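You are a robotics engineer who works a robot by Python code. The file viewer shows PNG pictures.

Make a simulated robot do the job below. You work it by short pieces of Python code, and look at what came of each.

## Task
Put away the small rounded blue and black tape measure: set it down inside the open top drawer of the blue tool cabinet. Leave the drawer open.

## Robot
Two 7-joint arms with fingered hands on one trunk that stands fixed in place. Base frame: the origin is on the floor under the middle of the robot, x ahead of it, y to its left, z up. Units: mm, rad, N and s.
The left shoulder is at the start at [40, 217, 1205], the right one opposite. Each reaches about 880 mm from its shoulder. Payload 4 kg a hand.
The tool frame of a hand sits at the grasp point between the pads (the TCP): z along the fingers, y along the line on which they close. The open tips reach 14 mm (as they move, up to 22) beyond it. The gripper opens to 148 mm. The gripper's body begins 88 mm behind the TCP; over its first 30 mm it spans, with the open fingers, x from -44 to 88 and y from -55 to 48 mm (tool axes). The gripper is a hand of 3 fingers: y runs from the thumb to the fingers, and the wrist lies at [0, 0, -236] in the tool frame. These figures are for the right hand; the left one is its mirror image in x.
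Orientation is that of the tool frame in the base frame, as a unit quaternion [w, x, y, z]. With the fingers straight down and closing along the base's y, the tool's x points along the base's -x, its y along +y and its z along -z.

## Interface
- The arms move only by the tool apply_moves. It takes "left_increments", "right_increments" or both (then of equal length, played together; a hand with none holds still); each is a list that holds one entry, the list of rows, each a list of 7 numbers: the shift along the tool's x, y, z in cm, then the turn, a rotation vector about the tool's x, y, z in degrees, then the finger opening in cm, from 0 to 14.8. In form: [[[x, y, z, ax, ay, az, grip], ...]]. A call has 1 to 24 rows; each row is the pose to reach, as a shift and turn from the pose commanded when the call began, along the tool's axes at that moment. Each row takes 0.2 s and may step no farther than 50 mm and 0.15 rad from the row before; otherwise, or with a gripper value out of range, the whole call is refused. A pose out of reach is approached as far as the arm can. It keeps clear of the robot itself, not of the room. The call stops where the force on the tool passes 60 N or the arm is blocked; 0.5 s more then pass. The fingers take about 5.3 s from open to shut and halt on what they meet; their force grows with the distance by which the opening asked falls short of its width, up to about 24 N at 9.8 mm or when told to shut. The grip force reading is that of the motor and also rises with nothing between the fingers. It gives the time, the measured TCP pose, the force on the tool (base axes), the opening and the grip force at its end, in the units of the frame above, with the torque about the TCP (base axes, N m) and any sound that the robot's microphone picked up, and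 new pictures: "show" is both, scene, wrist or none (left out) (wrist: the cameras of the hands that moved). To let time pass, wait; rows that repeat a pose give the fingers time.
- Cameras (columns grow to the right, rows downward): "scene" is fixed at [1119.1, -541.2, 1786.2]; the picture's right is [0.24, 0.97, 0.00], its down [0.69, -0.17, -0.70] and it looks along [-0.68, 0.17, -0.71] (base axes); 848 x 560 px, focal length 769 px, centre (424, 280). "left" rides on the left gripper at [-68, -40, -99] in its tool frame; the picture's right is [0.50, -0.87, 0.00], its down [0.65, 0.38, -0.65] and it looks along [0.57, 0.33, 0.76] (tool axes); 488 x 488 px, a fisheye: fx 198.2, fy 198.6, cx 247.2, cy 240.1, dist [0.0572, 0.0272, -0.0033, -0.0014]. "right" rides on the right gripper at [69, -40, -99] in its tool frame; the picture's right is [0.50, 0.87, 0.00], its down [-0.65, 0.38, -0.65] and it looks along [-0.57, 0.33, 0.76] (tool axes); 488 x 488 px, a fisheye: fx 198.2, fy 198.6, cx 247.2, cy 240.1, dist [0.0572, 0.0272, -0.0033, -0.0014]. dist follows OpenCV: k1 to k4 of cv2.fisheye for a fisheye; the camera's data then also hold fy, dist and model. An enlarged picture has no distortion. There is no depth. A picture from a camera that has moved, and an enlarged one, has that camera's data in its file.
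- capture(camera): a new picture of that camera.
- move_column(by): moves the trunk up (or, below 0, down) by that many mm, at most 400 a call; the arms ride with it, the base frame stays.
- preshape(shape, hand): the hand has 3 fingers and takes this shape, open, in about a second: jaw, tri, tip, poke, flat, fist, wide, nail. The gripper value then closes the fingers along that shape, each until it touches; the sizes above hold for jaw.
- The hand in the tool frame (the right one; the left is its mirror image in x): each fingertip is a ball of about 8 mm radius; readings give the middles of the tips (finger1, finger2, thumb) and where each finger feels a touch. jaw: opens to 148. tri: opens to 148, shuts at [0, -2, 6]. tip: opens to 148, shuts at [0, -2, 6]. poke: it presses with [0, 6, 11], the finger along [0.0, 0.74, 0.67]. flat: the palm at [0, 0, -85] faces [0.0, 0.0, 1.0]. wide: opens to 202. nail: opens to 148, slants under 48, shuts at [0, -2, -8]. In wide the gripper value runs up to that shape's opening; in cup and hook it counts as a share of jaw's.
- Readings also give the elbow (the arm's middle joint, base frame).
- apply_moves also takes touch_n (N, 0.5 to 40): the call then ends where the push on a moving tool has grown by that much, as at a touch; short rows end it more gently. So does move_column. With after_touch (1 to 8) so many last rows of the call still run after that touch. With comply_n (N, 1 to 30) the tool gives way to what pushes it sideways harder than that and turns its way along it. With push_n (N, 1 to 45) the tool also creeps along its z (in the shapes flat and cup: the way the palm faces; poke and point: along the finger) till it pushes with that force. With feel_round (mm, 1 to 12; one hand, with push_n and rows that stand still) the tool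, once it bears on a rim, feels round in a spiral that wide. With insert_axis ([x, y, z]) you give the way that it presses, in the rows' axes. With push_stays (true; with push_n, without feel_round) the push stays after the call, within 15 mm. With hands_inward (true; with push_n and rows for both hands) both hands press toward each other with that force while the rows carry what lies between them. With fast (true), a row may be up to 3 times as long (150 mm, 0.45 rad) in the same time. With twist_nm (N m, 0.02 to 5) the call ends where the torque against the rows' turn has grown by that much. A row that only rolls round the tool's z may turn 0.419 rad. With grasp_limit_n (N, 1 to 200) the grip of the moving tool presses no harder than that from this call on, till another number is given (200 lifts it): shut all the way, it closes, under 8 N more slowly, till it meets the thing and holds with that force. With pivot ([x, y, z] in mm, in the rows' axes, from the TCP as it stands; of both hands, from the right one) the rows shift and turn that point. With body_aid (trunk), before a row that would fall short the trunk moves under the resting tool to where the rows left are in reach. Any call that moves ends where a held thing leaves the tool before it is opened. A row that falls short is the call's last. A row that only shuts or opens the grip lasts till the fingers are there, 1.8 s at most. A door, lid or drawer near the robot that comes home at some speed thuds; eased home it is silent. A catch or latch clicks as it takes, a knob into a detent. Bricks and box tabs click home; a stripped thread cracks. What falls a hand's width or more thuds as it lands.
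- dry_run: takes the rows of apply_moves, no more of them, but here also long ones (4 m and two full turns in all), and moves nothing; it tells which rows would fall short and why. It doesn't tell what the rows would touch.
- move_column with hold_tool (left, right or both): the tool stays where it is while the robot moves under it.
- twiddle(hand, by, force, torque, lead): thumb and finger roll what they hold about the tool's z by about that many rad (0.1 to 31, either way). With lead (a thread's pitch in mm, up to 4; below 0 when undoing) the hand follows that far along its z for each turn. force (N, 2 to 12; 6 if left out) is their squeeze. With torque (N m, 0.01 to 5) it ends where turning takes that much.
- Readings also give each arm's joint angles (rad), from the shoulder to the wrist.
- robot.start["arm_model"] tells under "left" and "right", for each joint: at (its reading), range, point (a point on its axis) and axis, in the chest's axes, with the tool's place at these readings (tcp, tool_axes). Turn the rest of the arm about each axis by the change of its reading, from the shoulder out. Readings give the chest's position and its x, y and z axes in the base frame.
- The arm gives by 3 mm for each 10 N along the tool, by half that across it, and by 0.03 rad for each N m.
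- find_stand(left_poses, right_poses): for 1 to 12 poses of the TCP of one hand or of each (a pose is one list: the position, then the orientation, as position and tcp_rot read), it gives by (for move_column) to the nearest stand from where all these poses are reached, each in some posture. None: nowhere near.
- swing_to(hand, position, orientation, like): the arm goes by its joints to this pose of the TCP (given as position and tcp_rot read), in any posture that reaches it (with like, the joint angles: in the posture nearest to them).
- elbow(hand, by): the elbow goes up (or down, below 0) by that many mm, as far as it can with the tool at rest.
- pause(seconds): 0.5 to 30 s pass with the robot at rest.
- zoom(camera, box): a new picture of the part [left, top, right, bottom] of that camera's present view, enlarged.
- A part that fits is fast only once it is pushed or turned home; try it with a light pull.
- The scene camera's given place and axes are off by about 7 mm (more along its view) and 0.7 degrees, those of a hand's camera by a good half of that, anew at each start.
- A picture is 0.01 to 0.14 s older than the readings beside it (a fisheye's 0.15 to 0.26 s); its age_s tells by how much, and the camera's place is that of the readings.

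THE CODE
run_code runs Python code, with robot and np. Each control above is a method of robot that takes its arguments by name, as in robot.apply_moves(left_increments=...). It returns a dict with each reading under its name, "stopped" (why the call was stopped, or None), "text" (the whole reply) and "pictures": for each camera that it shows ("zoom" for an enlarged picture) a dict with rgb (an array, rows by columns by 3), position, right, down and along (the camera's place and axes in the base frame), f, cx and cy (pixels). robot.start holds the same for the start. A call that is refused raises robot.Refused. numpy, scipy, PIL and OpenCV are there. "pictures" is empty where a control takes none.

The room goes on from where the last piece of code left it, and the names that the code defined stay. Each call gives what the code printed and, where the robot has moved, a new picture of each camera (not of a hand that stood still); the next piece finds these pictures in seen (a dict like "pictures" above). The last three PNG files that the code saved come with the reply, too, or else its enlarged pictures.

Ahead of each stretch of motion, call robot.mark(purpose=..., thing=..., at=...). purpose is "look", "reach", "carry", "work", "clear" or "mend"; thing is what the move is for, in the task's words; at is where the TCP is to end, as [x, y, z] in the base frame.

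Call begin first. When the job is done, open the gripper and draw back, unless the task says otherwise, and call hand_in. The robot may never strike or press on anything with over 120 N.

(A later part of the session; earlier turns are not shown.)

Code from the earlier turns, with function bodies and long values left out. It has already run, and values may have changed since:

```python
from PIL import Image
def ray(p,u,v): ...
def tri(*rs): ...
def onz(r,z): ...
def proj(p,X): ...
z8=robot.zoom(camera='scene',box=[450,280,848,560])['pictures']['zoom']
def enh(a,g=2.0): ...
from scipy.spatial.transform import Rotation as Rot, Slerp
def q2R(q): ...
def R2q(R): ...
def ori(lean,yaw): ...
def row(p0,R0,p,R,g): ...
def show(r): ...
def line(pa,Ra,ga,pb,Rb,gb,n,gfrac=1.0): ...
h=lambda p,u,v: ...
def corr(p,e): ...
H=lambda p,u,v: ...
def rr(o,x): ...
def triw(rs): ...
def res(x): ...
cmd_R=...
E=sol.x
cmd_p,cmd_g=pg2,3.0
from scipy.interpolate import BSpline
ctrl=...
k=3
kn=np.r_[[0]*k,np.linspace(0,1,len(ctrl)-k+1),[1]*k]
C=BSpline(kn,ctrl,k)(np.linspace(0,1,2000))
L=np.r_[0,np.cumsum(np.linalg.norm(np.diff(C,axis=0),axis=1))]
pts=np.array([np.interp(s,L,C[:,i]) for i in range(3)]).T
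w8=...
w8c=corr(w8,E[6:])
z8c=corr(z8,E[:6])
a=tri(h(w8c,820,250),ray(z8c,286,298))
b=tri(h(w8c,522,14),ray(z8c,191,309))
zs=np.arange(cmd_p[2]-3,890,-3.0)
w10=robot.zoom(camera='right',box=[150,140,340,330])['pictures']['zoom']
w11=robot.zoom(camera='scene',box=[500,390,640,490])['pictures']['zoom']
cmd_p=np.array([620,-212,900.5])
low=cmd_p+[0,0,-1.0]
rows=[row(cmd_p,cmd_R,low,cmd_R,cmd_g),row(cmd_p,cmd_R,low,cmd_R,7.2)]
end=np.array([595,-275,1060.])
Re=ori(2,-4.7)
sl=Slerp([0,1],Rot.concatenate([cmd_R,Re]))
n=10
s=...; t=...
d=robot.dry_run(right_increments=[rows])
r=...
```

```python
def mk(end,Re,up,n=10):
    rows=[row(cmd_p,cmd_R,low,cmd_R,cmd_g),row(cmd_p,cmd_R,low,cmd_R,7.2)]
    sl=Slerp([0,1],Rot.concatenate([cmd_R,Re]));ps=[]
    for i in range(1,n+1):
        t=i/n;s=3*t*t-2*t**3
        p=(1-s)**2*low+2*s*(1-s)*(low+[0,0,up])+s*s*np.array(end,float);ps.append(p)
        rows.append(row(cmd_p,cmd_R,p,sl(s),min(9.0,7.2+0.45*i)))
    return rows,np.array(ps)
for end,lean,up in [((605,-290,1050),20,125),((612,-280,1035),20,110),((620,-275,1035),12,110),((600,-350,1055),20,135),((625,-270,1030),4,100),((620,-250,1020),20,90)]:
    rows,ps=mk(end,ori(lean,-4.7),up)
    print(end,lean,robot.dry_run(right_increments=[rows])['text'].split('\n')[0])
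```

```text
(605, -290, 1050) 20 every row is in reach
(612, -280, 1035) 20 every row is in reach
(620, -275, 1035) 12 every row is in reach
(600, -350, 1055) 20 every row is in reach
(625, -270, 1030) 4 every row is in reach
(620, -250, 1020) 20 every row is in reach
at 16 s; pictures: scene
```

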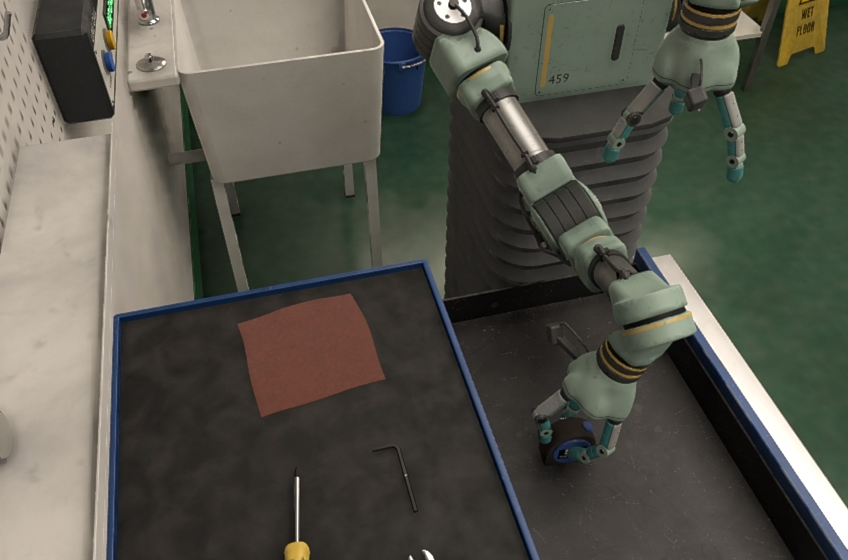

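```python
end=[603,-325,1045]
rows,ps=mk(end,cmd_R,120)
d=robot.dry_run(right_increments=[rows]);print(d['text'])
if 'every row is in reach' in d['text']:
    robot.mark(purpose='clear',thing='tape measure',at=end)
    r=robot.apply_moves(right_increments=[rows]);print(r['text'])
    w12=robot.zoom(camera='scene',box=[500,390,640,490])['pictures']['zoom']
    w13=robot.zoom(camera='right',box=[200,110,400,310])['pictures']['zoom']
    enh(w12['rgb'],1.5).save('a.png');enh(w13['rgb'],1.5).save('b.png')
```

```text
every row is in reach
right fingertips at the last pose, as now bent (base frame): [[581.0, -311.0, 1036.0], [623.0, -315.0, 1035.0], [599.0, -347.0, 1049.0]]
time: 20.7
left_position: [450.3, -45.9, 1233.1]
left_tcp_rot: [-0.001, -0.002, 1.0, 0.0]
left_ft_force: [-0.8, -0.3, 0.4]
left_wrist_torque: [0.0, -0.02, 0.01]
left_finger_gap: 148.0
left_finger_force: 0.1
left_shape: jaw
left_fingertips: [[-71.3, 40.9, 6.3], [71.7, 40.9, 6.5], [-0.5, -81.5, 6.0]]
left_joint angles: [2.29, 0.045, -1.799, 1.306, -1.477, 1.96, -1.021]
left_elbow: [318.9, 204.1, 1441.8]
right_position: [600.2, -324.1, 1044.0]
right_tcp_rot: [-0.006, 0.038, 0.984, -0.173]
right_ft_force: [1.1, 0.2, -0.4]
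right_wrist_torque: [-0.02, -0.01, 0.02]
right_finger_gap: 88.6
right_finger_force: 0.0
right_shape: jaw
right_fingertips: [[44.2, 26.4, 5.6], [-45.7, 26.2, 5.7], [0.3, -53.4, 5.9]]
right_joint angles: [1.295, -0.3, 0.698, 1.22, 0.84, 2.555, -0.133]
right_elbow: [388.0, -126.6, 1132.1]
right joints allow a turn about the tool's z of: [3.316, -0.873]
trunk travel left (down, up): [-375.0, 130.0]
chest position: [6.9, -0.5, 1203.7]
chest axes: [[1.0, 0.0, -0.005], [0.0, 1.0, 0.0004], [0.005, -0.0004, 1.0]]
at 21 s; pictures: scene, right, a.png, b.png
```

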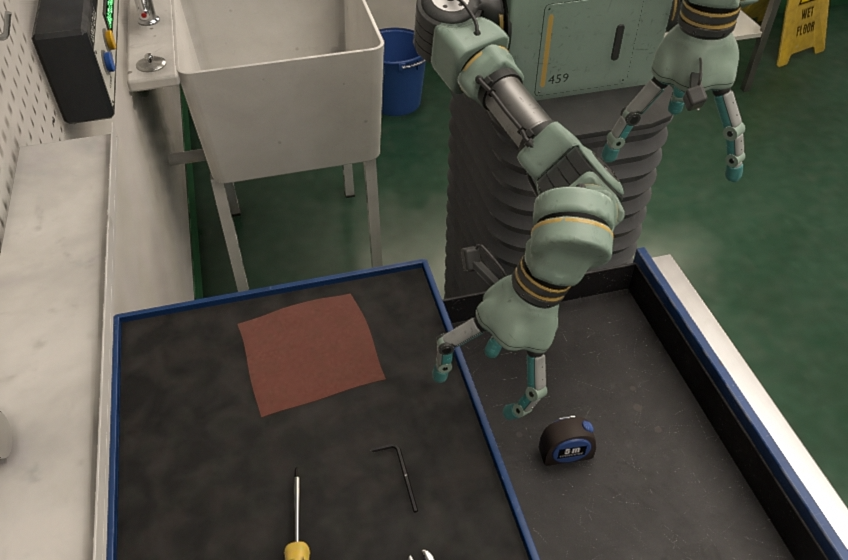

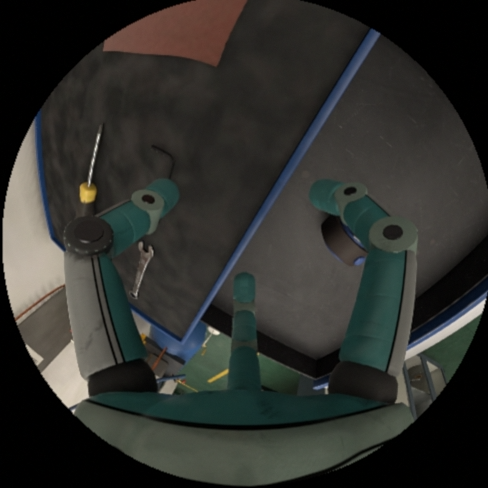

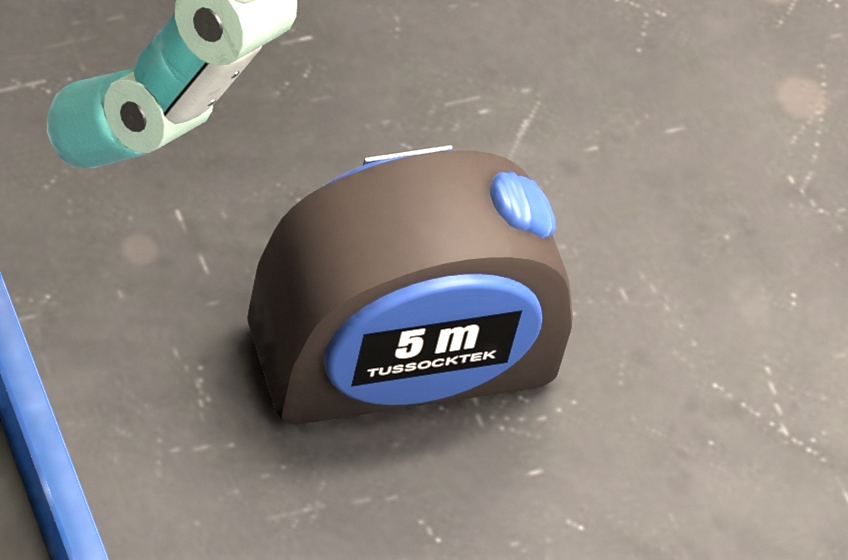

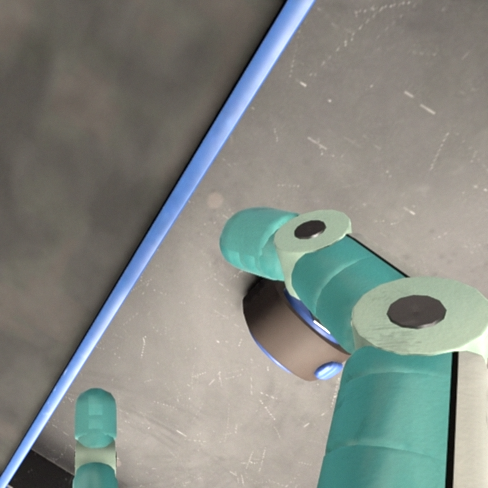

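Request:
hand_in()

```text
Handed in.
```

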